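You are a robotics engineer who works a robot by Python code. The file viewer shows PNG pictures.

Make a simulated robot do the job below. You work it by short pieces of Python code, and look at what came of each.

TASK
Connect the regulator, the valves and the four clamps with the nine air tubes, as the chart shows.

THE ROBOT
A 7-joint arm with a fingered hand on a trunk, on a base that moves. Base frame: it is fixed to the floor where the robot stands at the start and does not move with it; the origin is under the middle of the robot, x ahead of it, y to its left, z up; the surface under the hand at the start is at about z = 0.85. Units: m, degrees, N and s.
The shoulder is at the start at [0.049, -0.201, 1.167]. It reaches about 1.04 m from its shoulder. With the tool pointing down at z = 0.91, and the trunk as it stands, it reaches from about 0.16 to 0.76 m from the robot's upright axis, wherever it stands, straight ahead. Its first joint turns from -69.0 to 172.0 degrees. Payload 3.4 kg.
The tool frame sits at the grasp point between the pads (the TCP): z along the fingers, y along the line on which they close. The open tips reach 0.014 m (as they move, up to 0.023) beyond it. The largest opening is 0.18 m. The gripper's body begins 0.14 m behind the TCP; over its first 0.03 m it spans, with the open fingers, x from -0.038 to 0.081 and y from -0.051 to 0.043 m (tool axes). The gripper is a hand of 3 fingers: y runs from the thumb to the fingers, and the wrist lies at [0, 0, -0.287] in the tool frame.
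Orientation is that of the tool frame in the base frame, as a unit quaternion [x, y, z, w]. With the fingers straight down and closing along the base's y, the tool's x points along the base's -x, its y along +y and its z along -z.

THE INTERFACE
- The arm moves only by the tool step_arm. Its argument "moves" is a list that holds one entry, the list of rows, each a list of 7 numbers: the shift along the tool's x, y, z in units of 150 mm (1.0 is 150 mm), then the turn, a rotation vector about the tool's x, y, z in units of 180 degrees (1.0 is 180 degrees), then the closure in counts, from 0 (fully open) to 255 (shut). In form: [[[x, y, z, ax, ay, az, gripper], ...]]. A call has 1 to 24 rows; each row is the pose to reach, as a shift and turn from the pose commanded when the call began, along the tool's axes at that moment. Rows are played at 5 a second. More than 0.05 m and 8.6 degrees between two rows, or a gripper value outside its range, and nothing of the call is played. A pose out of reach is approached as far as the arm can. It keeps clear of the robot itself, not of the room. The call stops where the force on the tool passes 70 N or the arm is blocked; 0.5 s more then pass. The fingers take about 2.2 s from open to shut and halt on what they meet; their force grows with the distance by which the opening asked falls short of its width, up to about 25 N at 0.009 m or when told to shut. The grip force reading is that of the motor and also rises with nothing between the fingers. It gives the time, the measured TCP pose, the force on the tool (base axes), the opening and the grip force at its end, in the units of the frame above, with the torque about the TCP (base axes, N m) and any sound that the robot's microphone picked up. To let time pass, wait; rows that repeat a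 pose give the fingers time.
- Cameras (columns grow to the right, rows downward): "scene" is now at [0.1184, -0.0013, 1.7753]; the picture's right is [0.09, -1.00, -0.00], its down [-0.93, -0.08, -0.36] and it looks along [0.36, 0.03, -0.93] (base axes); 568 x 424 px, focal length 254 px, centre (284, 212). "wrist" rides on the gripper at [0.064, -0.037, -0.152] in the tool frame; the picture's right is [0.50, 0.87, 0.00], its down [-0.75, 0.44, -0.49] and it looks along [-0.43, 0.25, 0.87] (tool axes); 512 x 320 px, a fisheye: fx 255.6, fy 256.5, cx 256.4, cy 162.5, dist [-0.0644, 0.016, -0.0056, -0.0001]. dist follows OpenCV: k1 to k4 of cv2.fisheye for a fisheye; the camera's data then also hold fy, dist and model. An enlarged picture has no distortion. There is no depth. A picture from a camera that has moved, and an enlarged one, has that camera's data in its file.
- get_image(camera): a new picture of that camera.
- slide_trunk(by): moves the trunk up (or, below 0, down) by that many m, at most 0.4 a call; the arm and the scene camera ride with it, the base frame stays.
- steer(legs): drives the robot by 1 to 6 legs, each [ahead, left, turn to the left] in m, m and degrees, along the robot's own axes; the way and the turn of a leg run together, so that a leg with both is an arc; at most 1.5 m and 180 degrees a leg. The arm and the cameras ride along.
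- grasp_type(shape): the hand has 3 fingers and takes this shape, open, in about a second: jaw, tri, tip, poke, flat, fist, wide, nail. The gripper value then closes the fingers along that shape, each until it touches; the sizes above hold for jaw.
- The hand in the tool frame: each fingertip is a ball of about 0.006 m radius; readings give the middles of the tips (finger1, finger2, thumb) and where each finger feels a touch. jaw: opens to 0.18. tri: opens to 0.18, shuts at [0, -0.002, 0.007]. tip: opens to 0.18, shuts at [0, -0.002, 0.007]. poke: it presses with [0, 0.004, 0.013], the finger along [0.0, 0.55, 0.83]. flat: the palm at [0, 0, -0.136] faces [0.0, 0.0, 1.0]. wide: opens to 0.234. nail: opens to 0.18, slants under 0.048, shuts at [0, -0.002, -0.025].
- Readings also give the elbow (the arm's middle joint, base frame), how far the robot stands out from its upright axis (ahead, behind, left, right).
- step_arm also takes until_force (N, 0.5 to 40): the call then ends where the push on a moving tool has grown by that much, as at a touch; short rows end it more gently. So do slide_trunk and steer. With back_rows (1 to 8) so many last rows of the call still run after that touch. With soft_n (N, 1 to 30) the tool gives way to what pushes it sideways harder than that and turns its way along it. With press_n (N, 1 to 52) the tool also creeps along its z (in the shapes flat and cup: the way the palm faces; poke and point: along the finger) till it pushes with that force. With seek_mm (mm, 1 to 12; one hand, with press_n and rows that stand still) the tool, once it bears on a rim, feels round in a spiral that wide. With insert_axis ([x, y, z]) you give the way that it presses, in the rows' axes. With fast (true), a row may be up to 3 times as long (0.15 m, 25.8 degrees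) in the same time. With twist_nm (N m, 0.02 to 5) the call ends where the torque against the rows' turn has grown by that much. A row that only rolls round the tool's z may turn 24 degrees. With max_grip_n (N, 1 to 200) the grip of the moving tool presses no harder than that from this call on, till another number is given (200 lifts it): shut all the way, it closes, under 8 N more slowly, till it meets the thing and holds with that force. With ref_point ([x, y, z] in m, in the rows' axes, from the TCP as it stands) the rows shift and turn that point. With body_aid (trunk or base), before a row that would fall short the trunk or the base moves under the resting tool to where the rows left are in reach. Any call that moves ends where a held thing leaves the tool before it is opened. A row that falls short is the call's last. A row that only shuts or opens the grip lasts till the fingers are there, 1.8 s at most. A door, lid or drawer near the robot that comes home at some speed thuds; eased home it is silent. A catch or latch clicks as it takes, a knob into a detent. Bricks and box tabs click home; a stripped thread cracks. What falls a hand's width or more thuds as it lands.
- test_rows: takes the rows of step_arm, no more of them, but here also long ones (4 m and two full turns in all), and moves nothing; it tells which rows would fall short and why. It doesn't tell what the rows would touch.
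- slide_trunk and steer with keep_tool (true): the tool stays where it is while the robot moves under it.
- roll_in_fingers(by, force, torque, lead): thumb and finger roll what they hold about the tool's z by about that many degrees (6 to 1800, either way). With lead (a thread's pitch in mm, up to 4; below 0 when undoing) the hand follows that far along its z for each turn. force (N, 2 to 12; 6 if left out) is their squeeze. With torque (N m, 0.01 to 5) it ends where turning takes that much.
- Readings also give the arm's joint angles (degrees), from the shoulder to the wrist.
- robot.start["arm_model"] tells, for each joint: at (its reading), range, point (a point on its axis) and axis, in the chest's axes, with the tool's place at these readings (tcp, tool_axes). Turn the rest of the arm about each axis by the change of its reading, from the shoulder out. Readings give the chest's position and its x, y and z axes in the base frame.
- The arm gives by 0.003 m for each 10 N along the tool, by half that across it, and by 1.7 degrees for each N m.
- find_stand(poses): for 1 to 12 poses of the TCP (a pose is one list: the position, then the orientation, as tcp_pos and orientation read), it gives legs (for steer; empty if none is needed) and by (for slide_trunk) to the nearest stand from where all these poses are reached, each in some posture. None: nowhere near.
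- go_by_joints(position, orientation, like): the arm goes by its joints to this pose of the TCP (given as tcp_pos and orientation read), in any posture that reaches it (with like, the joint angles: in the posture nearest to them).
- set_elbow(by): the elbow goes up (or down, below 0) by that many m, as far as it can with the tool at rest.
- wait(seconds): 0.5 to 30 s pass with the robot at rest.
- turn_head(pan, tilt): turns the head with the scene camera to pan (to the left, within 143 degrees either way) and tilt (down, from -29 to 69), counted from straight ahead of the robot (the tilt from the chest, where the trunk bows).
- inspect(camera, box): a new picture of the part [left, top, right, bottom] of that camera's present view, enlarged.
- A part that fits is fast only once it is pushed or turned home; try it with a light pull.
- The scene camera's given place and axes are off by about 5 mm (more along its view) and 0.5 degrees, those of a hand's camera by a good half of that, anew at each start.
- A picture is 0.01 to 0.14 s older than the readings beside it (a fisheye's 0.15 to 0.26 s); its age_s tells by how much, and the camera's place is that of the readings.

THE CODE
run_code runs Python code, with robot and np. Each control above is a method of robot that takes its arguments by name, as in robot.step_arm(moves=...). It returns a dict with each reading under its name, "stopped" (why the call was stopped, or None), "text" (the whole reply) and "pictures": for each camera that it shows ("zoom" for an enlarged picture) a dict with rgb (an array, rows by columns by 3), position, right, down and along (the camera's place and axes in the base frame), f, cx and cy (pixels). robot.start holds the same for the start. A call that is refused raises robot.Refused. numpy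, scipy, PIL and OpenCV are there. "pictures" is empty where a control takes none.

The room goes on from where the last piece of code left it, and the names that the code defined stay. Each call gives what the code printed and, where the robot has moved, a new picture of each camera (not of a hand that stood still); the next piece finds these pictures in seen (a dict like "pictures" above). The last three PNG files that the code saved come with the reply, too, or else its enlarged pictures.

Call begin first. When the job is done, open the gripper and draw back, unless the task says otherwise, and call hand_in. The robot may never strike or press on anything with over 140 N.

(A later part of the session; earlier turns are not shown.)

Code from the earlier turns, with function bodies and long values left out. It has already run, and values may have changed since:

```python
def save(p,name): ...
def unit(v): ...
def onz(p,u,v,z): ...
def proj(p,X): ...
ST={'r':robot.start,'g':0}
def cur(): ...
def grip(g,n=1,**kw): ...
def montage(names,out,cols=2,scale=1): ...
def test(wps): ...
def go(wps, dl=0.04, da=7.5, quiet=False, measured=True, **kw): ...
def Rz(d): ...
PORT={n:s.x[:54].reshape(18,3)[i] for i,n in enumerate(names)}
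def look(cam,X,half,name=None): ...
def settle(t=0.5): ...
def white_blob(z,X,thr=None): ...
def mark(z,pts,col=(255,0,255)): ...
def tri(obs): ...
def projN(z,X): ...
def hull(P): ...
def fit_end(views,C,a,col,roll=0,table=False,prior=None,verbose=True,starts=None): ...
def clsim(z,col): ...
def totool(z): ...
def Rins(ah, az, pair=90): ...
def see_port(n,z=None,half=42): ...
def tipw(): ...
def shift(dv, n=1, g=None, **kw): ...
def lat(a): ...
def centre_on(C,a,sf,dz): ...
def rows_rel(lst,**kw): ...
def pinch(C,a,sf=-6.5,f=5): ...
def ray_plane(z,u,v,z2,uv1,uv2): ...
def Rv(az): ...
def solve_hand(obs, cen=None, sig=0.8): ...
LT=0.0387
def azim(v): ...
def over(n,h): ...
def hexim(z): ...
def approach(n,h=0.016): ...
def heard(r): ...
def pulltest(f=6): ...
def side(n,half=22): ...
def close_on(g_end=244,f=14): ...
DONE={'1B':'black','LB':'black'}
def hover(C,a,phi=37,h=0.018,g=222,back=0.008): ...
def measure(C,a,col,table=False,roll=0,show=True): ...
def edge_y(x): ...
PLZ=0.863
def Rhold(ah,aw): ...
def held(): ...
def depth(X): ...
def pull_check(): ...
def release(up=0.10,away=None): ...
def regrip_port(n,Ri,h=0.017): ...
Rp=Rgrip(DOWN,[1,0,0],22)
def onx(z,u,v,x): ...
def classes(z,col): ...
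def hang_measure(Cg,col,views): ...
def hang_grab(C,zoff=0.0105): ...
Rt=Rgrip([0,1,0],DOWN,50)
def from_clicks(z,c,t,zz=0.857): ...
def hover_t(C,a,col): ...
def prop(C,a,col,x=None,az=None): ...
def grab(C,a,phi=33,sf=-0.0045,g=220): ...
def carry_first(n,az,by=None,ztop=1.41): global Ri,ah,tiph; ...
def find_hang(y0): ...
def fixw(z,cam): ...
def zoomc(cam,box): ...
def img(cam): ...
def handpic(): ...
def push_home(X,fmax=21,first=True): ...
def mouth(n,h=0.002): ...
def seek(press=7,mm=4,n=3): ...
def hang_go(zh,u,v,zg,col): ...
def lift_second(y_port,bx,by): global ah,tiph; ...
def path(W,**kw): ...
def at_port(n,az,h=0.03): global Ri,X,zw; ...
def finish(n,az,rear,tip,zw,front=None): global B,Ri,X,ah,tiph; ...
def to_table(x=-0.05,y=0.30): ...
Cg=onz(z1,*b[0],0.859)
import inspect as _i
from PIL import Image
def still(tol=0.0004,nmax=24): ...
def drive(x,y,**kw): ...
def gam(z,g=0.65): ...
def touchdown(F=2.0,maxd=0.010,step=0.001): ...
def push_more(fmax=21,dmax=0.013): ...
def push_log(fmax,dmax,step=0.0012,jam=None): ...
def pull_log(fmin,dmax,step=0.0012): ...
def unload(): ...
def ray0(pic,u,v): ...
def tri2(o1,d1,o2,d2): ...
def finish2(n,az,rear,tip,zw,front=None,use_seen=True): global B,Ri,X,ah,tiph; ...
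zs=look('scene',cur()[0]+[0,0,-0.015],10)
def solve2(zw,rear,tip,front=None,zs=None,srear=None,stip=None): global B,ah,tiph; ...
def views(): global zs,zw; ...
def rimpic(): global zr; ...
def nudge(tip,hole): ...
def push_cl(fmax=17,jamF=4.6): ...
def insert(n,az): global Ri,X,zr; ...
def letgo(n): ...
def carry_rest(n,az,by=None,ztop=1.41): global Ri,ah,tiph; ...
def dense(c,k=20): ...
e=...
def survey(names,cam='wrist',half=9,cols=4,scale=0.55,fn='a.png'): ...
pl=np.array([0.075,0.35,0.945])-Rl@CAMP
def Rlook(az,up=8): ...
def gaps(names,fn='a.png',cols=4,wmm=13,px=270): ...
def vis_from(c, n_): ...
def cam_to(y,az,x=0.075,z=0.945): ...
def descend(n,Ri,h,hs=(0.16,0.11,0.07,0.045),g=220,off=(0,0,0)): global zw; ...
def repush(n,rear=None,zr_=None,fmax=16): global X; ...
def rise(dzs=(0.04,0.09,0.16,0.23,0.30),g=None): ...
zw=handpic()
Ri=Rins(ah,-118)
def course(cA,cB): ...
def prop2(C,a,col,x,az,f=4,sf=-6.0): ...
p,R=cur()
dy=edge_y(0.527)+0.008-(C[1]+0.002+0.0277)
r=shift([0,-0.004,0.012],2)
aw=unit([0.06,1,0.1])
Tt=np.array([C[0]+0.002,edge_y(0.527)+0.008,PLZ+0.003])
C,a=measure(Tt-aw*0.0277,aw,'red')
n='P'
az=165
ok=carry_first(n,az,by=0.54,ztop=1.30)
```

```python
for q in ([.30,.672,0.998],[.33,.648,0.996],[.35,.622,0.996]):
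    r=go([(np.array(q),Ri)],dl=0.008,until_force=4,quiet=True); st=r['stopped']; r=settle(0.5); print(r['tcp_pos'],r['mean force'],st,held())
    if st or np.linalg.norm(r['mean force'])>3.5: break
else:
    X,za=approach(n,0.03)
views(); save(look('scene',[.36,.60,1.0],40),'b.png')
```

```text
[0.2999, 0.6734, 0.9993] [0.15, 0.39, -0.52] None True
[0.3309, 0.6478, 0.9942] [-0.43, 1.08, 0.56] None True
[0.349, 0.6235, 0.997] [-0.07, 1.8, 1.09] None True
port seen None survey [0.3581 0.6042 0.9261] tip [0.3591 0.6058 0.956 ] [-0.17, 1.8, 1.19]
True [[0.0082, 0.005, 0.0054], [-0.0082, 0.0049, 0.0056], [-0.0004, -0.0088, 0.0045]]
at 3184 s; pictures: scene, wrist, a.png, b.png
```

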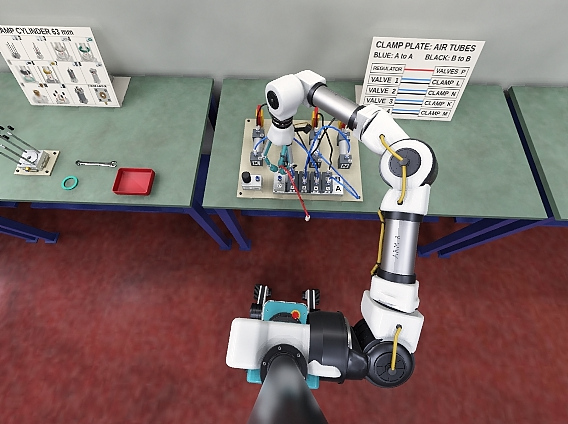

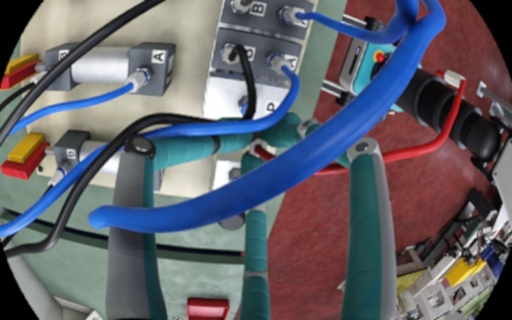

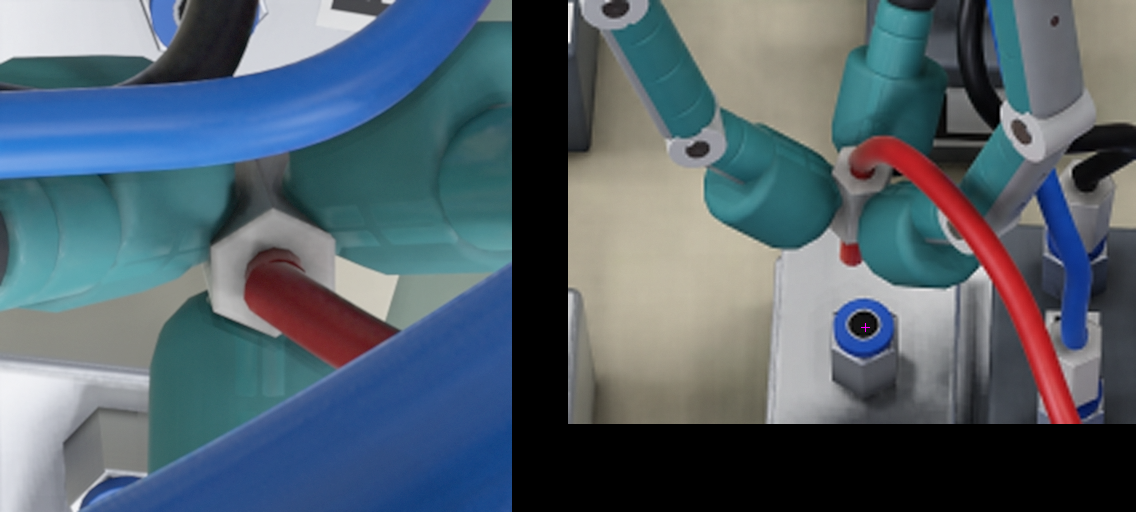

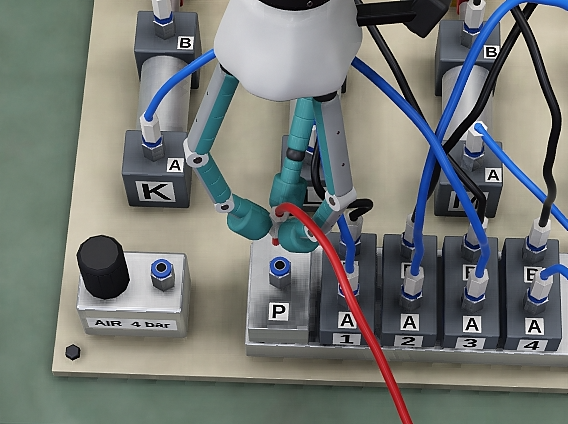

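```python
zt=totool(zw); st_=totool(zs)
B,ah,tiph=solve_hand([(zt,0,273,272),(st_,0,296,173),(st_,LT,283,258)])
print('predicted tip in wrist zoom',proj(zt,tiph))
Ri=Rins(ah,165); X=PORT['P']
r=go([(X+[0,0,0.02]-Ri@tiph,Ri)],dl=0.006,until_force=4,quiet=True); r=settle(0.8); print(r['mean force'])
r=shift(X+[0,0,0.006]-tipw(),3); r=settle(0.8); print(r['mean force'],((tipw()-X)*1e3).round(1))
zw=handpic(); zs=look('scene',X+[0,0,.012],10)
montage([gam(zw)['rgb'],mark(zs,[X,tipw()])],'a.png')
```

```text
rear [ 0.0011  0.0011 -0.0014] axis [-0.0737 -0.1466  0.9864] phi 9.4 tip [-0.0018 -0.0046  0.0368] res [ 0.  -0.  -0.9 -0.1 -0.2 -0.  -0.9  0.3 -0.  -0.1]
predicted tip in wrist zoom [218.1739 126.165 ]
[-0.38, 1.54, 1.9]
[0.55, 1.35, 1.44] [-1.   1.2  4.5]
at 3191 s; pictures: scene, wrist, a.png
```

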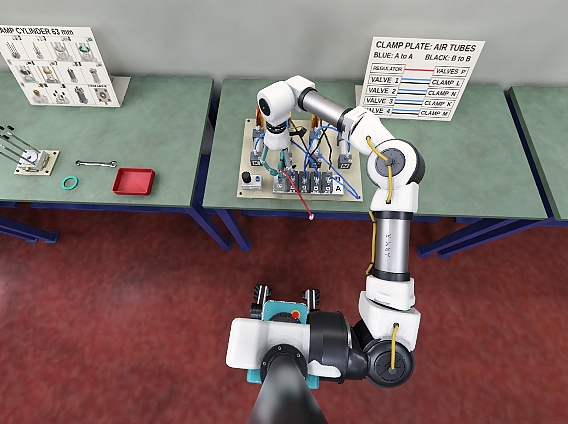

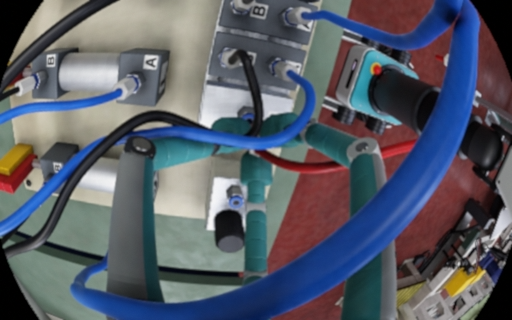

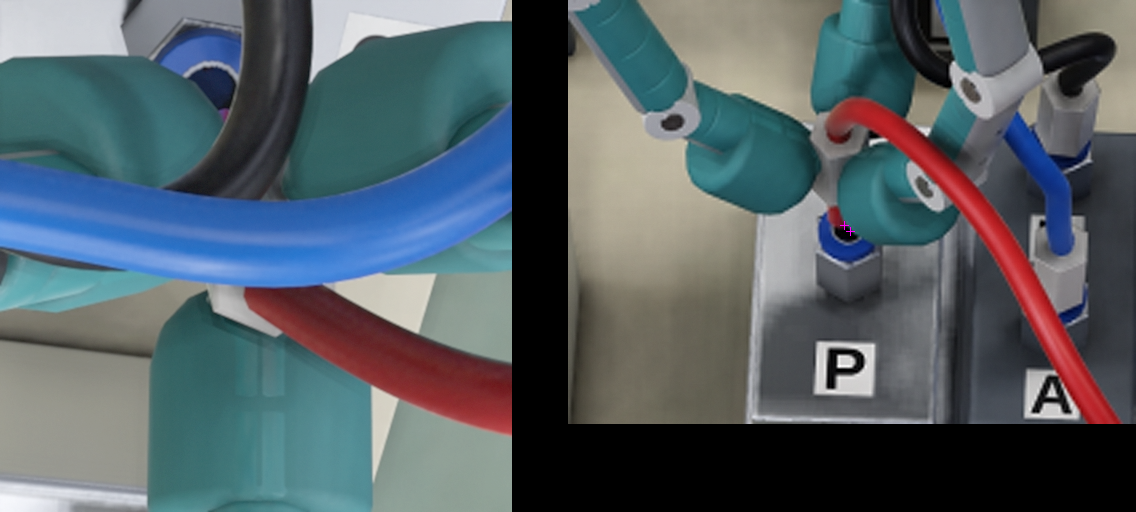

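```python
def push_cl2(F0,fmax=17,jamF=4.8,dj=0.007):
    L=[];snap=False; F0=np.array(F0)
    for i in range(45):
        e=X-tipw(); dep=e[2]; F=np.array(ST['r'].get('mean force') or ST['r']['force'])-F0
        lat=np.zeros(2)
        if dep<0.002 and F[2]<1.5: lat=np.clip(e[:2]*0.6,-0.001,0.001)
        elif dep>0.005 and np.linalg.norm(F[:2])>1.5: lat=np.clip(F[:2]*0.00025,-0.0007,0.0007)
        r=shift([lat[0],lat[1],-0.0016 if dep>0.001 or dep<-0.004 else -0.001],1); h=heard(r); r=settle(0.5); h+=heard(r)
        e=X-tipw(); dep=e[2]; F=np.array(r['mean force'])-F0; snap|=any('snap' in s for s in h)
        L.append(f"{dep*1e3:.1f}"+(f"({-e[0]*1e3:.1f},{-e[1]*1e3:.1f})" if dep<0.004 else '')+f":{F[2]:.1f}"+(str(h) if h else ''))
        if not snap and F[2]>jamF and dep<dj: L.append('JAM'); break
        if not snap and F[2]>14.5: L.append('BIND'); break
        if F[2]>fmax or dep>0.025 or r['gripper_width']<0.007: break
    print(' '.join(L),F,r['tcp_pos'],r['fingertips']); return snap
X=PORT['P']+[0.0004,-0.0003,0]
print(push_cl2([0,1.4,1.6]))
zw=handpic(); zs=look('scene',X+[0,0,.012],10)
montage([gam(zw)['rgb'],mark(zs,[X,X+[0,0,.0235]])],'a.png')
```

```text
-4.2(-1.2,1.0):0.8 -2.4(0.8,-0.7):-0.3 -1.6(-0.1,0.1):-0.3 -1.2(0.2,0.4):0.5 -1.4(-1.4,-1.4):0.3 -0.1(1.4,1.9):-0.2 2.2(0.1,-0.9):-0.4 3.4(-0.9,-0.2):-0.2 5.2:1.7 4.2:3.0 8.4:3.0 10.2:3.0 10.0:4.5 9.5:6.0 12.6:7.8 12.1:9.5 14.8:7.5['heard: snap'] 17.2:7.8 17.7:9.0 17.9:10.7 17.6:13.6 18.0:15.7 19.2:18.0 [ 1.72 -0.36 18.  ] [0.3594, 0.6064, 0.944] [[0.0082, 0.005, 0.0054], [-0.0087, 0.0056, 0.0049], [0.0004, -0.0075, 0.004]]
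True
at 3217 s; pictures: scene, wrist, a.png
```

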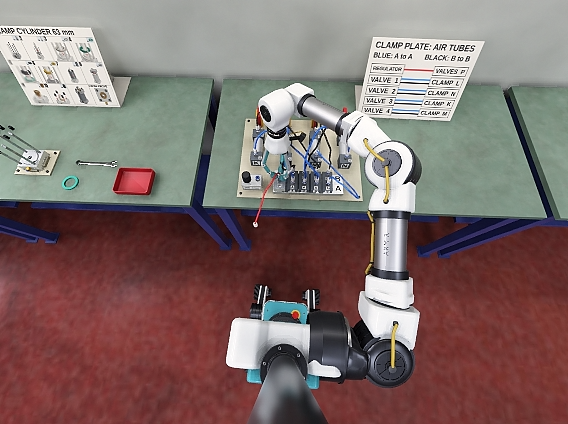

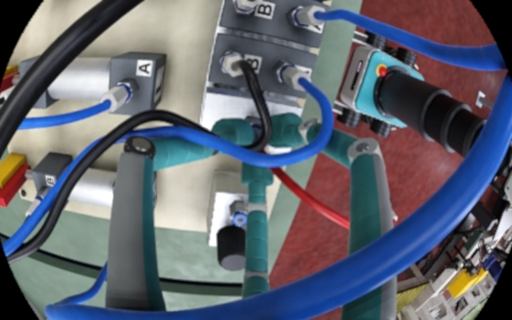

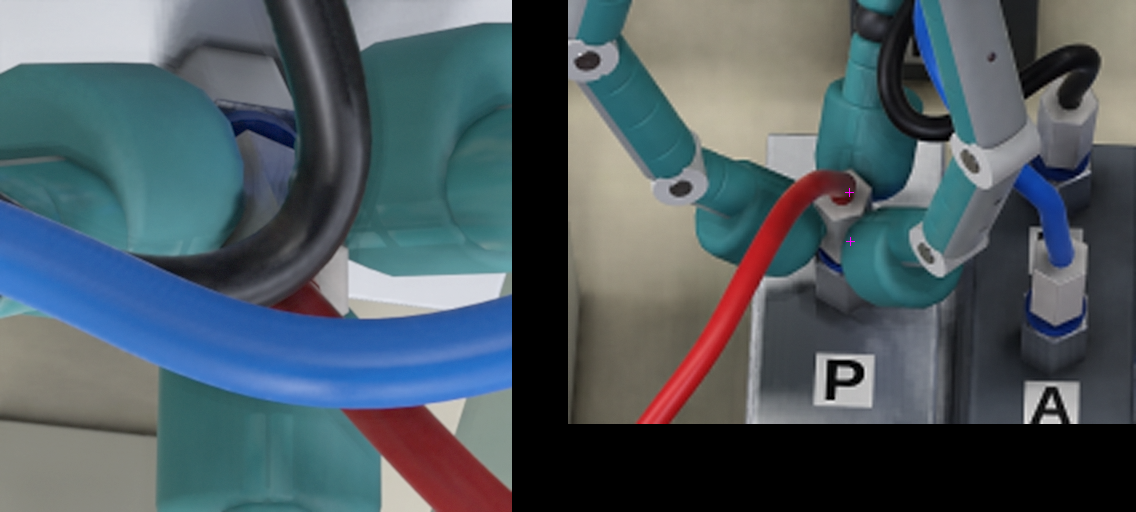

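```python
DONE['P']='red'
for i in range(10):
    if ST['r']['force'][2]<6: break
    shift([0,0,0.002],2); settle(0.5)
r=grip(222,2); r=settle(0.5); print(r['mean force'])
p,R=cur()
for d in ([0,0,0.025],[-0.005,0.008,0.05],[-0.015,0.02,0.08],[-0.04,0.04,0.11],[-0.10,0.06,0.14],[-0.17,0.06,0.17]):
    r=go([(p+d,R)],dl=0.01,until_force=4,quiet=True); st=r['stopped']; r=settle(0.5); print(r['tcp_pos'],r['mean force'],st)
    if st or r['mean force'][2]<-3: break
still(); save(look('scene',[.33,.60,0.98],50),'b.png')
```

```text
[0.06, 1.9, 1.46]
[0.3593, 0.6033, 0.9695] [0.03, 1.34, 0.45] None
[0.354, 0.6143, 0.9935] [-0.39, 0.12, -0.61] None
[0.3456, 0.6241, 1.0254] [-0.52, -0.11, -0.17] None
[0.3193, 0.6474, 1.0532] [0.33, 0.24, 0.23] None
[0.2596, 0.6652, 1.0859] [0.19, 0.38, -0.07] None
[0.191, 0.6662, 1.1146] [-0.12, 0.43, -0.14] None
at 3244 s; pictures: scene, wrist, b.png
```

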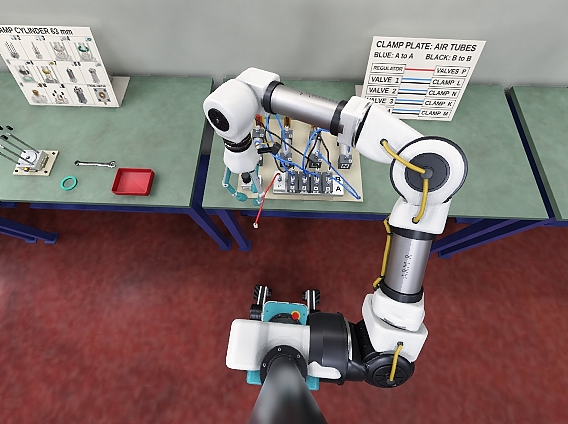

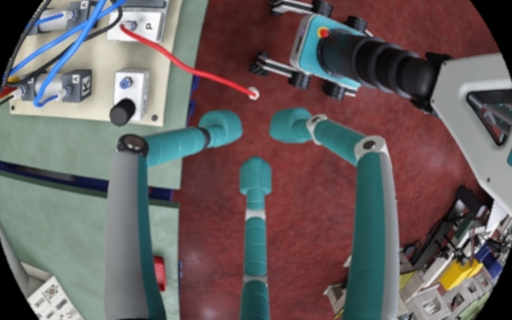

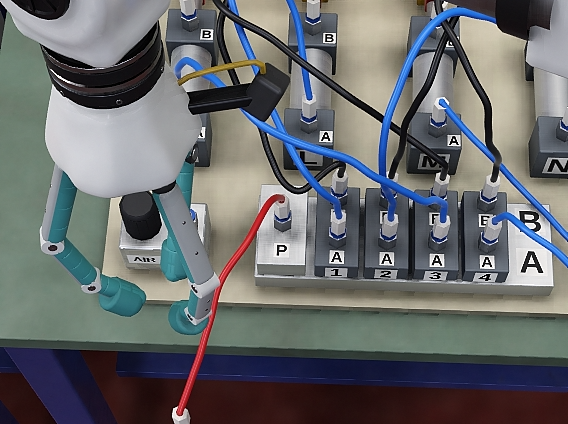

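```python
zs=look('scene',[.18,.665,.86],25); zw_=look('wrist',[.18,.665,.86],45)
b1=white_blob(zs,np.array([.18,.665,.86]),200); b2=white_blob(zw_,np.array([.18,.665,.86]),200); print(b1 and b1[0],b2 and b2[0])
Cg,e=tri([(zs,*b1[0]),(zw_,*b2[0])]); print(Cg,e)
montage([mark(zs,[Cg]),mark(zw_,[Cg])],'a.png'); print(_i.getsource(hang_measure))
```

```text
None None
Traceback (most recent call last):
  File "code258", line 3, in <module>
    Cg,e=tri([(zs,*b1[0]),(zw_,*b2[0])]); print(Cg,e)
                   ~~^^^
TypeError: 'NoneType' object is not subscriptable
at 3244 s; pictures: 4457_zoom.png, 4459_zoom.png
```

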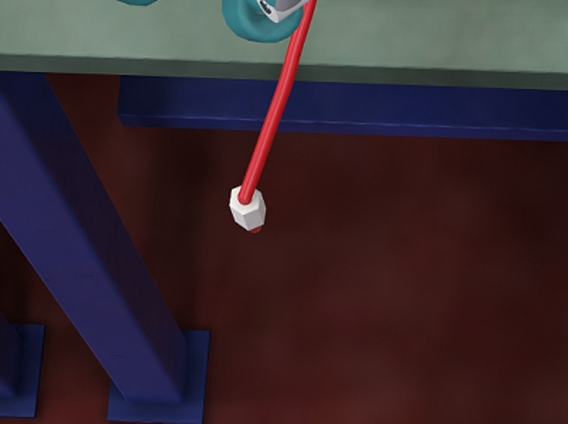

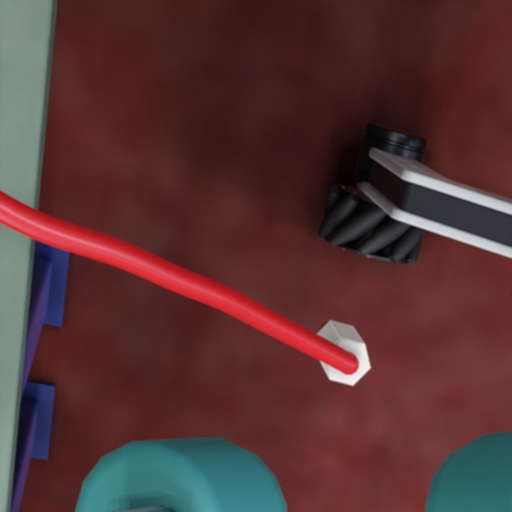

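```python
Cg,e=tri([(zs,248,209),(zw_,344,353)]); print(Cg,e)
print('rear',tri([(zs,245,199),(zw_,348,362)]))
best=min((max(tri([(zs,u,v),(zw_,180,281)])[1]),u,v) for u,v in dense(np.array([(245,199),(265,143),(290,72),(308,10)],float),15)); print('tube pt',tri([(zs,*best[1:]),(zw_,180,281)]))
print(Rp)
```

```text
[0.1615 0.6713 0.9179] [1.3 1.3]
rear (array([0.1622, 0.6713, 0.9292]), array([1.4, 1.4]))
tube pt (array([0.2169, 0.6479, 0.996 ]), array([0.7, 0.7]))
[[-0.      0.9272  0.3746]
 [ 1.      0.      0.    ]
 [ 0.      0.3746 -0.9272]]
at 3244 s; pictures: none, as the robot has not moved
```

```python
Rp0=Rp.copy(); Rp=Rz(-15)@Rp0
zsc=look('scene',Cg,16)
p,R=cur(); r=go([(p+[0,0,0.03],R,190)],dl=0.02,quiet=True)
drive(-0.35,0.60)
print(path([(np.array([.05,.68,1.13]),Rv(225)),(np.array([.05,.68,1.10]),Rv(290))]))
pg=Cg-Rp@np.array([0,0,0.011])
W=[(pg+[-0.10,0.02,0.12],Rp,190),(pg+[-0.08,0.02,0],Rp,190),(pg,Rp,190)]
t=test(W); print(t[:200])
if 'every row' in t:
    r=go(W[:2],dl=0.025,until_force=5); still()
    zw1=look('wrist',Cg,55); zsc2=look('scene',Cg,16)
    C=hang_measure(Cg,'red',[zsc,zw1]); print(C)
```

```text
base [-0.3504, 0.5999, -0.2] [0.0663, 0.7209, 1.1441] None
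True
every row is in reach
fingertips at the last pose, as now bent (base frame): [[0.18, 0.692, 0.926], [0.167, 0.642, 0.926], [0.133, 0.678, 0.91]]
t=3264.1 p=[0.0776, 0.6936, 0.9274] F=[-0.4, -0.2, -0.7] T=[-0.01, 0.01, 0.04] w=0.0447 ff=0.1 q=[116.5, 5.1, -101.4, 110.3, -93.2, 84.9, -60.8] stop=None
fit [0.1625 0.6725 0.919 ] [ 0.004   0.0138 -0.9999] roll 30.5 score 179.7
[0.1625 0.6725 0.919 ]
at 3270 s; pictures: scene, wrist, b.png
```

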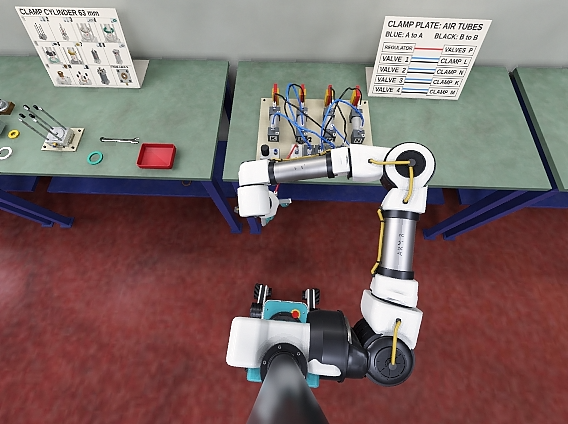

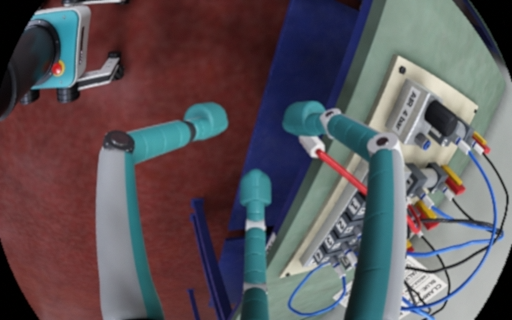

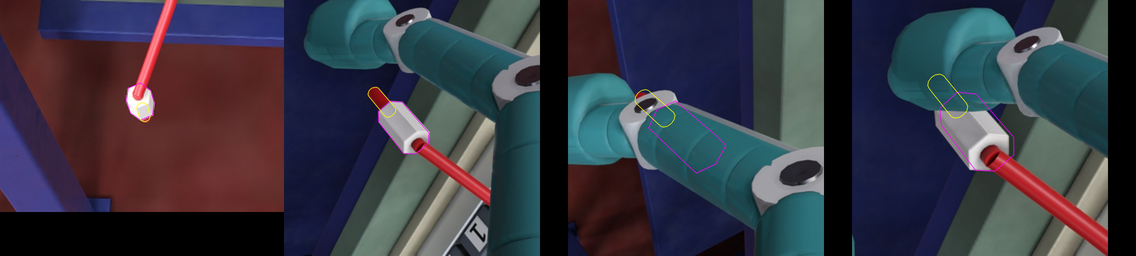

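```python
C=C+[-0.001,-0.0005,0]
pg=C-Rp@np.array([0,0,0.0095]); go([(pg+[-0.045,0.011,0],Rp,190),(pg+[-0.025,0.005,0],Rp,195)],dl=0.01,quiet=True)
hang_grab(C,zoff=0.0095)
```

```text
226 0.0198 0.1 [[0.0136, 0.0073, 0.0072], [-0.014, 0.008, 0.0066], [0.0001, -0.017, 0.0084]] []
234 0.0136 0.1 [[0.0111, 0.0067, 0.0083], [-0.0125, 0.0065, 0.0081], [-0.0006, -0.0138, 0.0069]] []
239 0.0104 0.0 [[0.0109, 0.0059, 0.0076], [-0.0111, 0.0068, 0.0077], [0.0001, -0.0121, 0.0066]] []
0.011 9.4 [[0.0081, 0.0058, 0.0072], [-0.0092, 0.0054, 0.0058], [0.0, -0.0098, 0.0061]] ['touch: [[0.0056, 0.0031, 0.0059], [-0.0057, 0.0026, 0.0066], [0.0001, -0.0062, 0.0073]]']
at 3281 s; pictures: scene, wrist, a.png
```

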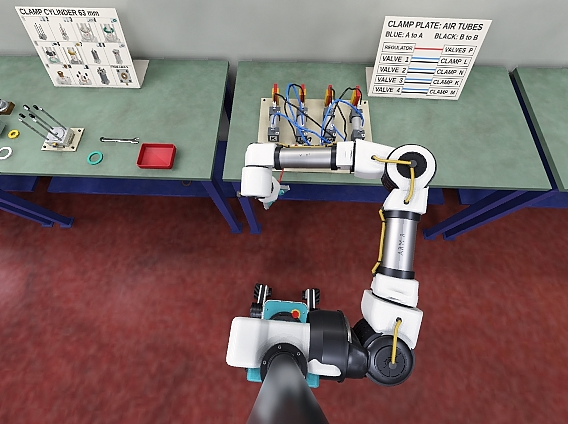

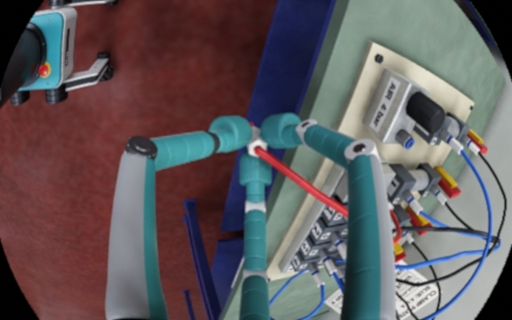

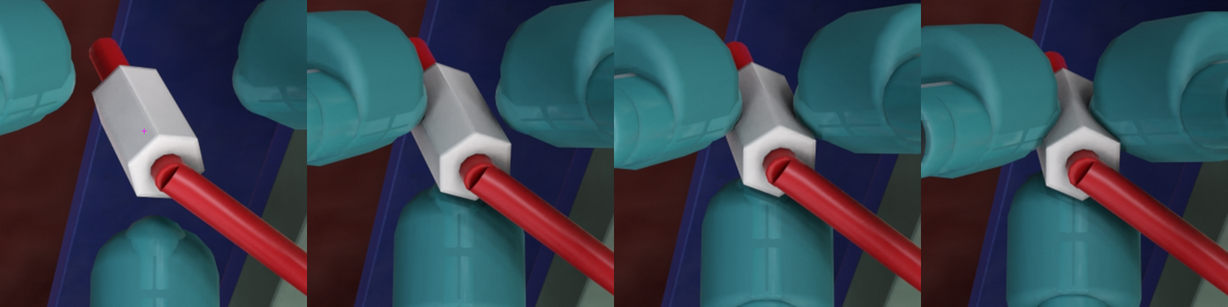

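```python
r=grip(246,2,max_grip_n=15); ah=unit([0,-0.12,1]); tiph=np.array([0,-0.0035,0.037])
print(path([(np.array([.185,.675,0.965]),Rins(ah,-20)),(np.array([.22,.68,1.005]),Rins(ah,-35))],dl=0.012,until_force=5))
drive(-0.29,0.60); print(held(),ST['r']['mean force'])
print(path([(np.array([.29,.69,1.01]),Rins(ah,-80)),(np.array([.31,.695,1.01]),Rins(ah,-120))],dl=0.012,until_force=5)); r=still(); print(r['mean force'],held())
save(look('scene',[.34,.65,0.99],40),'b.png'); zw=handpic(); save(gam(zw),'a.png')
```

```text
True
base [-0.2911, 0.6038, 0.0] [0.2748, 0.6819, 1.0028] None
True [0.13, 0.07, -0.14]
True
[0.14, 0.74, -0.24] True
at 3295 s; pictures: scene, wrist, b.png, a.png
```

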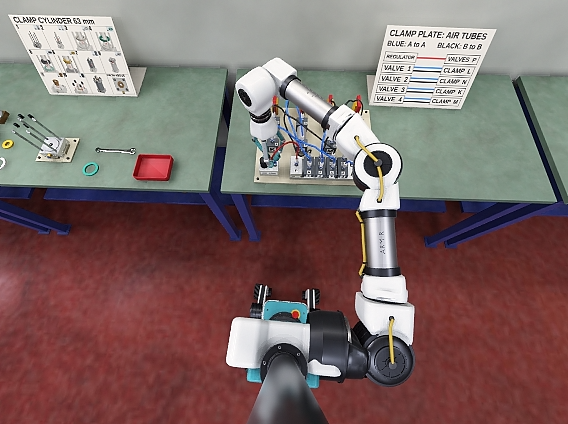

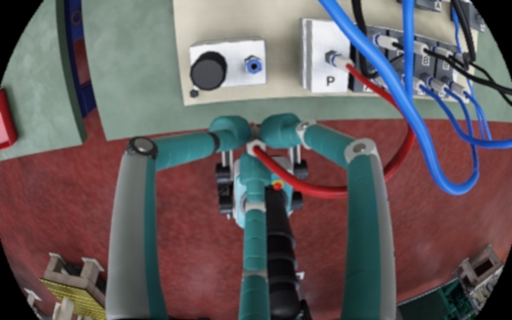

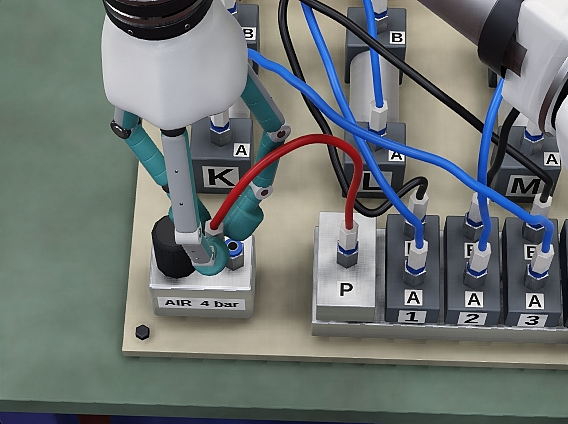

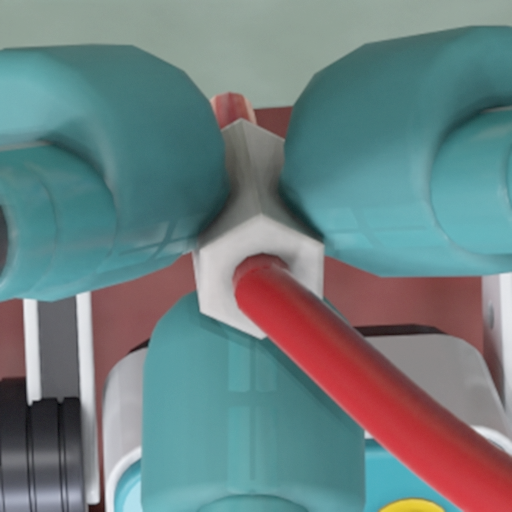

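```python
solve2(zw,(260,276),(231,114),(243,176))
n='R';az=-141;Ri=Rins(ah,az)
print(path([(PORT[n]+[-0.015,0,0.042]-Ri@tiph,Ri),(PORT[n]+[0,0,0.035]-Ri@tiph,Ri)],dl=0.008,until_force=4))
still(); X,za=approach(n,0.03); views()
print('knob',onz(seen['wrist'],208,70,0.9485) if False else '')
```

```text
rear [-0.0005  0.0005 -0.    ] axis [ 0.0072 -0.1104  0.9939] phi 6.4 tip [-0.0002 -0.0037  0.0384] res [ 0.1 -0.1  0.1 -0.2 -0.1  0.3 -0.1  0.   0.   0.2]
True
port seen [0.3498 0.6887 0.9254] survey [0.3492 0.6892 0.9254] tip [0.3493 0.6886 0.9543] [0.03, -0.04, 0.02]
True [[0.0076, 0.0047, 0.0064], [-0.0086, 0.0052, 0.0064], [0.0004, -0.0106, 0.006]]
knob
at 3300 s; pictures: scene, wrist, a.png
```

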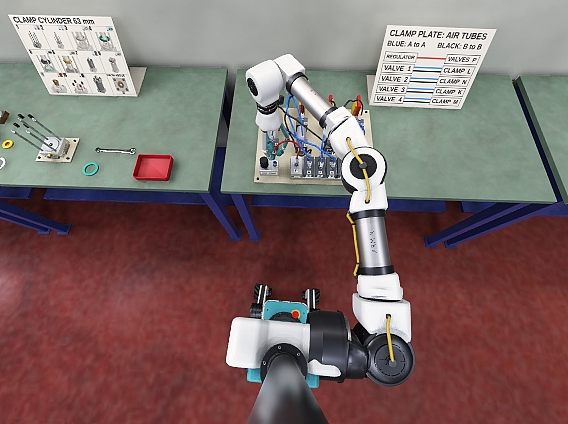

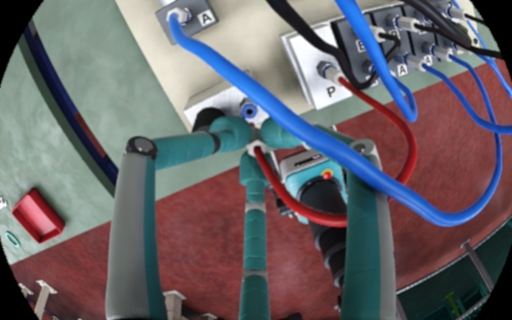

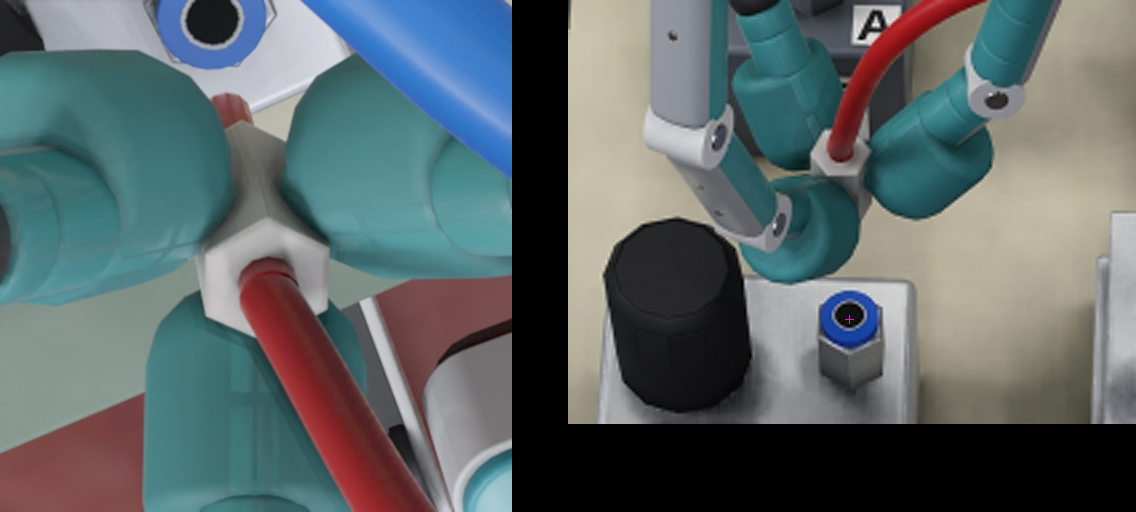

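```python
solve2(zw,(266,280),(229,116),(245,179))
print(insert('R',-144))
```

```text
rear [-0.      0.001  -0.0013] axis [-0.001  -0.1285  0.9917] phi 7.4 tip [-0.0001 -0.004   0.037 ] res [ 0.  -0.1  0.2 -0.1 -0.4  0.2 -0.2 -0.2 -0.  -0.1]
port seen None survey [0.3492 0.6892 0.9254] tip [0.3484 0.6891 0.945 ] [-0.14, 0.46, -0.08]
-7.0(-1.6,0.2):0.1 -3.9(1.5,1.0):0.2 -3.2(0.2,-0.9):-0.4 -1.6(0.3,-0.8):-0.2 -0.7(-0.5,0.8):0.2 0.8(1.2,-2.3):0.1 3.1(-0.5,0.1):0.8 3.7(-1.6,0.1):1.2 4.2:3.0 6.7:2.3 7.9:2.9 10.2:5.2 9.3:5.6 10.2:8.2 10.6:10.4 13.2:8.1 15.4:7.7['heard: snap'] 16.0:7.9 16.8:11.4 17.1:13.2 17.3:14.3 17.4:16.3 18.3:18.9 [0.44, -0.94, 18.88] [0.3501, 0.6901, 0.9443] [[0.0085, 0.0064, 0.0064], [-0.0083, 0.0061, 0.0063], [0.0001, -0.0074, 0.0066]]
True
at 3327 s; pictures: scene, wrist, a.png
```

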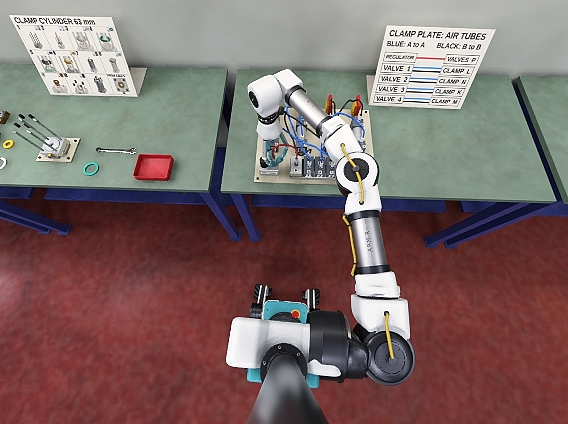

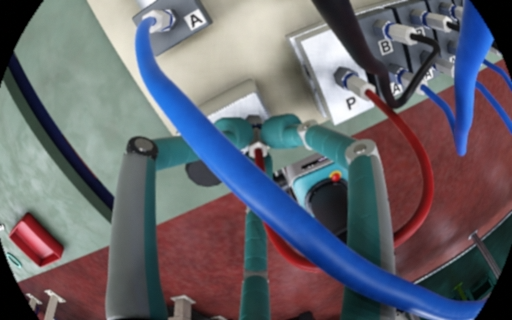

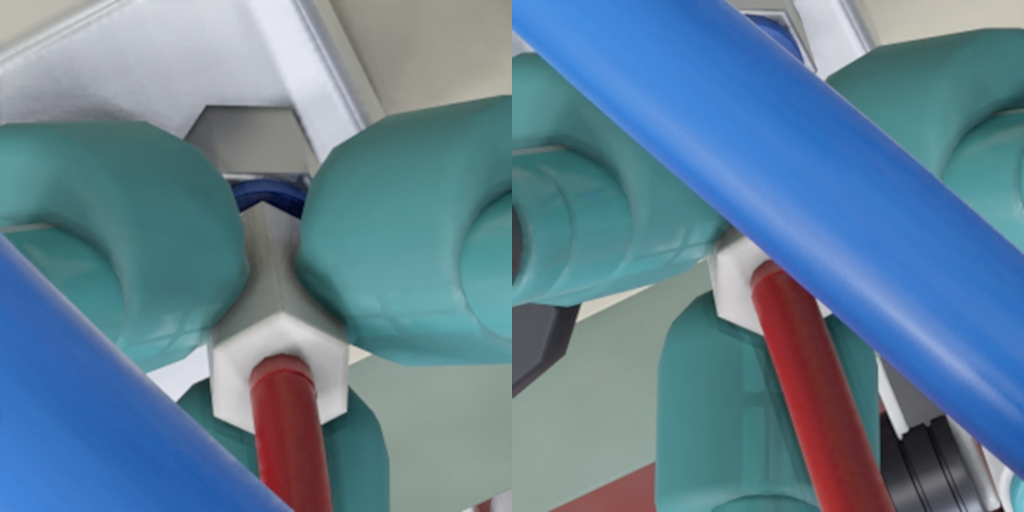

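```python
DONE['R']='red'
unload(); r=grip(224,2); r=settle(0.5); print(r['mean force'])
p,R=cur()
for d,g in (([0,0,0.03],224),([0,0.004,0.07],210),([0,0.02,0.12],205),([-0.01,0.05,0.17],205),([-0.10,0.07,0.21],205),([-0.17,0.03,0.23],205)):
    r=go([(p+d,R,g)],dl=0.01,until_force=4,quiet=True); st=r['stopped']; r=settle(0.5); print(r['tcp_pos'],r['mean force'],st)
    if st or r['mean force'][2]<-3: break
else:
    r=go([(np.array([.15,.50,1.17]),Rv(-110),222),(np.array([.17,.28,1.15]),Rv(-100),222)],dl=0.025,until_force=5)
still(); save(look('scene',[.43,.53,0.98],55),'b.png')
```

```text
unloaded [-1.3, -0.8, 2.6]
[0.23, 0.07, -0.29]
[0.3494, 0.6904, 0.9754] [-0.39, 0.17, 0.16] None
[0.35, 0.6923, 1.0116] [-0.43, 0.24, 0.14] None
[0.3495, 0.7128, 1.0662] [0.13, 0.26, 0.03] None
[0.3445, 0.7305, 1.1006] [-0.17, -0.2, 0.1] None
[0.2503, 0.7579, 1.1541] [-0.5, -0.12, -0.04] None
[0.1788, 0.7208, 1.1737] [-0.06, -0.04, -0.01] None
t=3373.2 p=[0.1701, 0.2786, 1.1485] F=[0.3, -0.5, -0.4] T=[0.03, 0.01, 0.01] w=0.0244 ff=0.0 q=[131.7, 62.8, -98.8, 94.8, -70.8, 112.1, -45.2] stop=None
at 3375 s; pictures: scene, wrist, b.png
```

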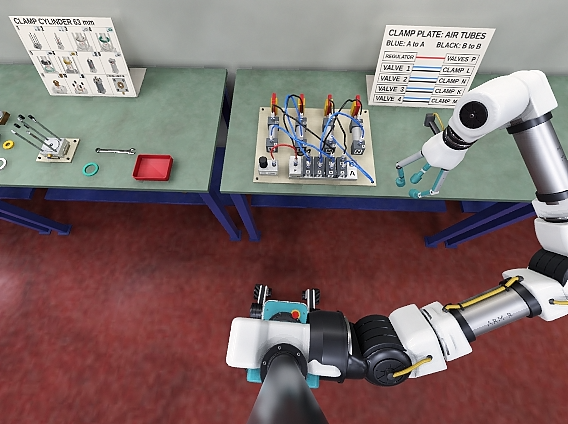

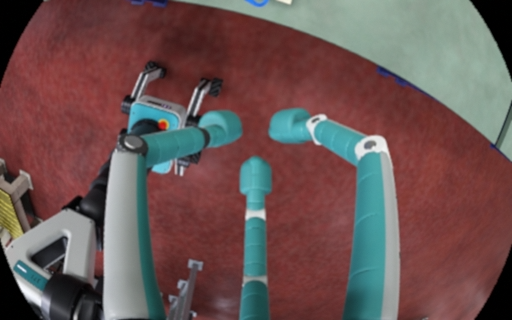

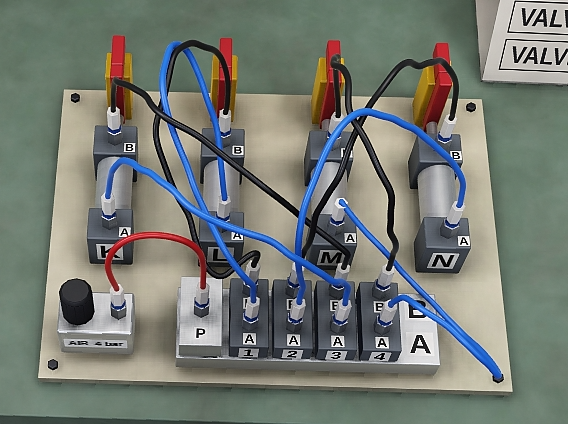

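```python
zch=look('scene',[.80,.08,.97],55); save(zch,'c.png')
r=go([(np.array([.20,.25,1.15]),Rt,222)],dl=0.025,quiet=True)
drive(-0.36,0.40); 
W=[(np.array([.17,.25,1.05]),Rlook(70,-20),230),(pl+[-0.03,0,0.08],Rlook(35,0),230),(pl,Rlook(30),230)]
t=test(W); print(t[:200],cur()[0])
if 'every row' in t:
    r=go(W,dl=0.025,until_force=6); still()
    gaps(['R','P','1A','2A','3A','4A','1B','2B','3B','4B','KA','LA','MA','NA'],cols=5,px=224)
    save(look('wrist',[.40,.53,0.985],105),'b.png')
```

```text
base [-0.3643, 0.3967, -0.3] [0.129, 0.0478, 1.1514] None
every row is in reach
fingertips at the last pose, as now bent (base frame): [[0.228, 0.418, 0.901], [0.223, 0.434, 0.875], [0.212, 0.445, 0.902]] [0.1281 0.0434 1.1502]
t=3404.8 p=[0.2173, 0.4297, 0.8914] F=[0.2, 0.6, -0.2] T=[-0.04, -0.01, -0.02] w=0.0168 ff=0.0 q=[16.3, 34.4, -53.6, 106.5, -89.5, -26.5, -121.9] stop=None
at 3406 s; pictures: scene, wrist, c.png, a.png, b.png
```

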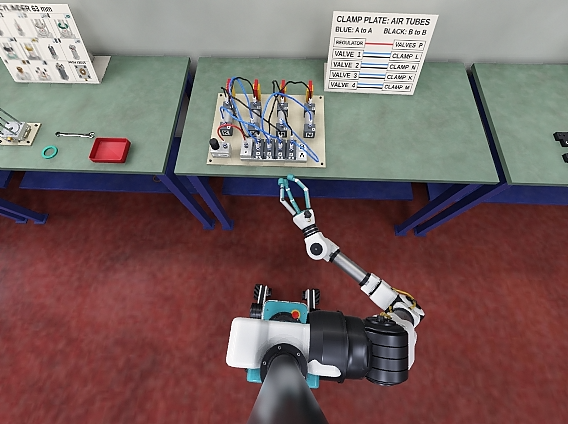

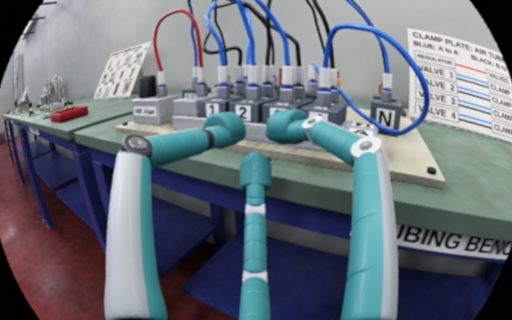

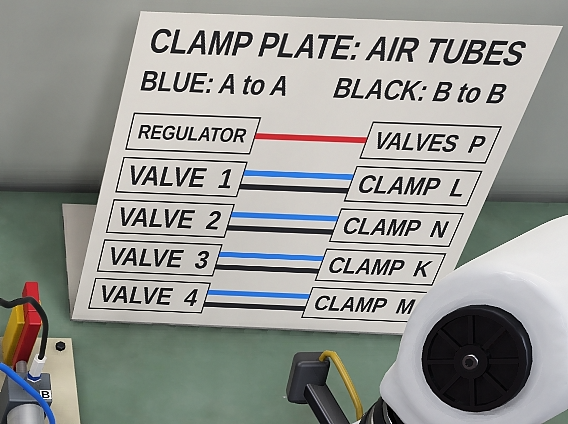

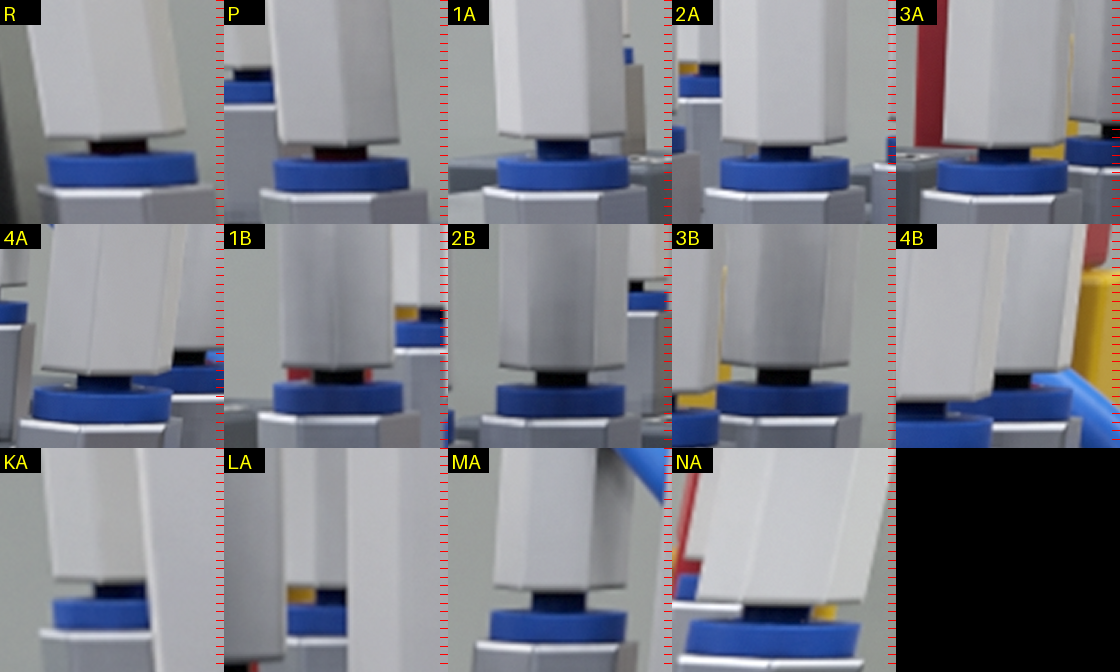

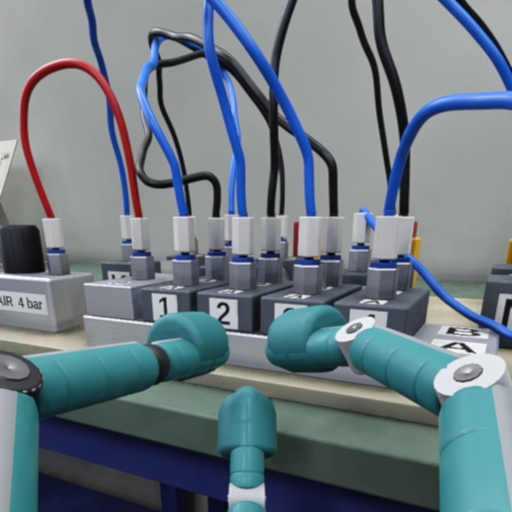

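```python
zW=look('wrist',[.38,.36,0.96],85); zS=look('scene',[.38,.37,0.95],30)
montage([zW['rgb'],zS['rgb']],'a.png')
```

```text
at 3406 s; pictures: a.png
```

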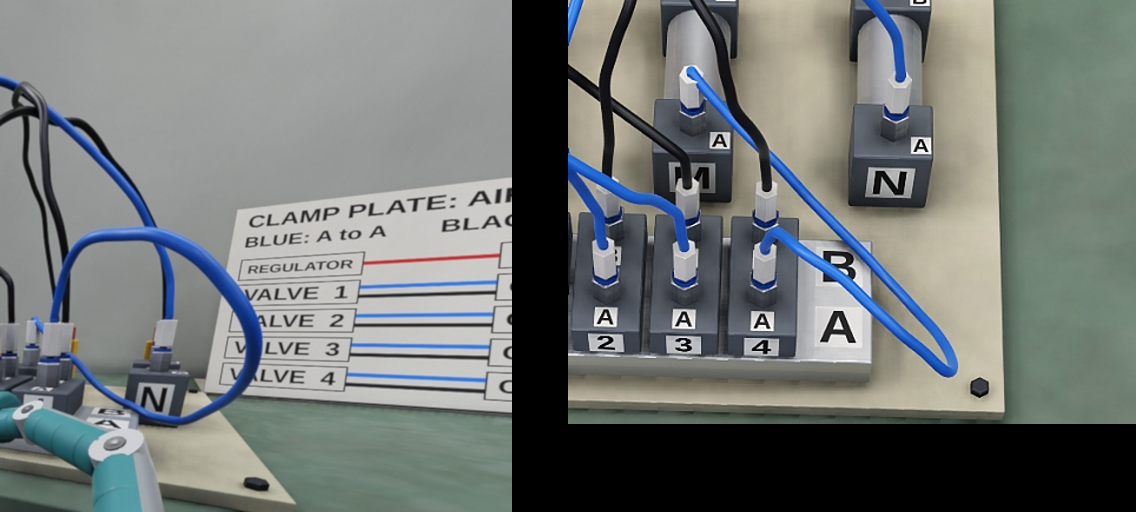

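```python
cW=np.array([(57,320),(64,275),(85,238),(120,234),(160,237),(200,258),(240,295),(255,345),(245,380),(215,407),(175,421),(140,413),(110,394),(78,360),(36,320)],float)
up=np.array([(765,250),(772,232),(800,247),(840,277),(880,315),(920,352),(948,374)],float)-[568,0]
lo=np.array([(948,374),(953,355),(935,325),(890,283),(850,245),(800,192),(750,137),(692,72)],float)-[568,0]
for i,q in enumerate(cW):
    c=dense(up if i<7 else np.r_[up[-2:],lo],15)
    best=min(((max(tri([(zW,*q),(zS,*w)])[1]),tuple(w)) for w in c)); P_,e=tri([(zW,*q),(zS,*best[1])]); print(P_.round(3),round(best[0],1))
```

```text
[0.357 0.418 0.95 ] 0.0
[0.344 0.413 0.977] 0.2
[0.324 0.398 0.993] 0.1
[0.309 0.377 0.99 ] 0.1
[0.294 0.358 0.985] 0.1
[0.285 0.34  0.973] 0.1
[0.282 0.323 0.958] 0.1
[0.296 0.311 0.938] 0.6
[0.309 0.309 0.92 ] 0.6
[0.316 0.317 0.905] 0.1
[0.372 0.332 0.883] 0.3
[0.395 0.355 0.882] 0.0
[0.415 0.381 0.892] 0.2
[0.433 0.414 0.917] 0.1
[0.468 0.467 0.952] 0.1
at 3406 s; pictures: none, as the robot has not moved
```

```python
cam_to(0.393,20); gaps(['KB','MB','NB'],fn='a.png',cols=3,px=224); A1=np.array(Image.open('a.png'))
cam_to(0.44,18); gaps(['LB'],fn='a.png',cols=1,px=224); A2=np.array(Image.open('a.png'))
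Image.fromarray(np.hstack([A1[:224,:,:3],A2[:224,:,:3]])).save('a.png')
W=[(pl+[-0.03,0,0.08],Rlook(35,0),222),(np.array([.17,.25,1.05]),Rlook(70,-20),222),(np.array([.20,.20,1.12]),Rt,222),(np.array([.19,.20,1.12]),Rv(-100),222)]
print(test(W)[:120]); r=go(W,dl=0.025,until_force=6)
drive(-0.22,0.30)
```

```text
every row is in reach
fingertips at the last pose, as now bent (base frame): [[0.201, 0.192, 1.116], [0.175, 0.196, 1.11
t=3434.4 p=[0.189, 0.2012, 1.1233] F=[0.0, 0.0, 0.3] T=[-0.04, 0.01, -0.02] w=0.023 ff=0.1 q=[118.4, 42.8, -91.0, 83.5, -74.7, 106.9, -37.4] stop=None
base [-0.2212, 0.3009, 0.2] [0.3326, 0.1168, 1.1237] None
at 3441 s; pictures: scene, wrist, a.png
```

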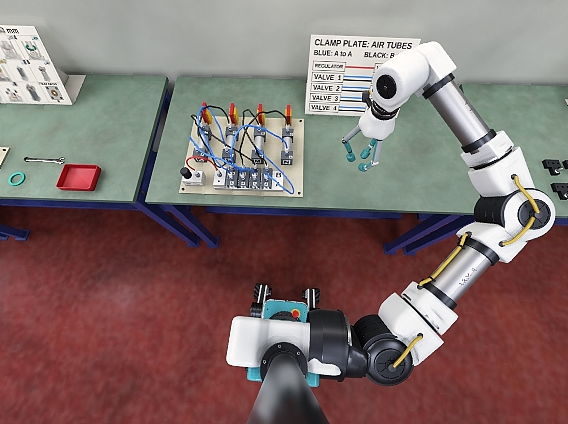

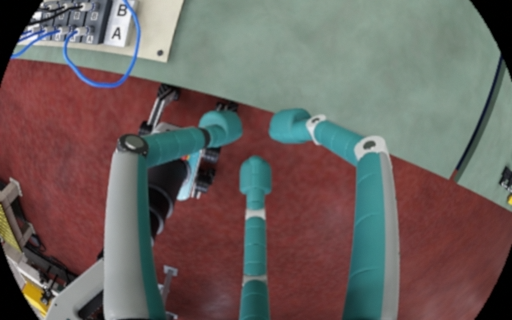

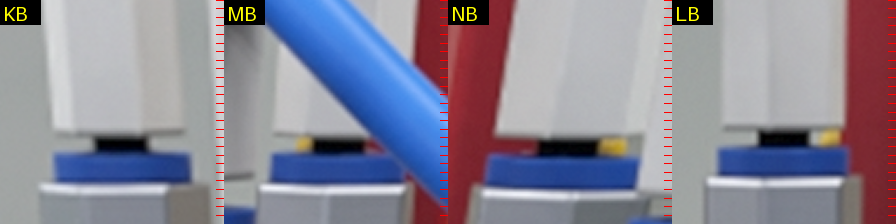

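```python
Q=np.array([0.355,0.326,0.888]); Rq=Rv(105)
print(path([(np.array([.33,.16,1.10]),Rv(-180))])); print(path([(np.array([.34,.22,1.06]),Rq)]))
r=go([(np.array([.355,.30,1.0]),Rq,210),(Q+[0,0,0.05],Rq,210)],dl=0.012,until_force=3); still()
zW=look('wrist',Q,50); zS=look('scene',Q+[0,0,0.02],20)
montage([mark(zW,[Q,Q+[0.02,0.006,0],Q-[0.02,0.006,0]]),mark(zS,[Q])],'a.png')
```

```text
True
True
t=3455.2 p=[0.3553, 0.3273, 0.9388] F=[0.7, -0.6, 0.3] T=[0.01, 0.02, 0.02] w=0.0315 ff=0.1 q=[114.4, 17.2, -112.9, 79.5, -68.5, 77.7, 131.4] stop=None
at 3457 s; pictures: scene, wrist, a.png
```

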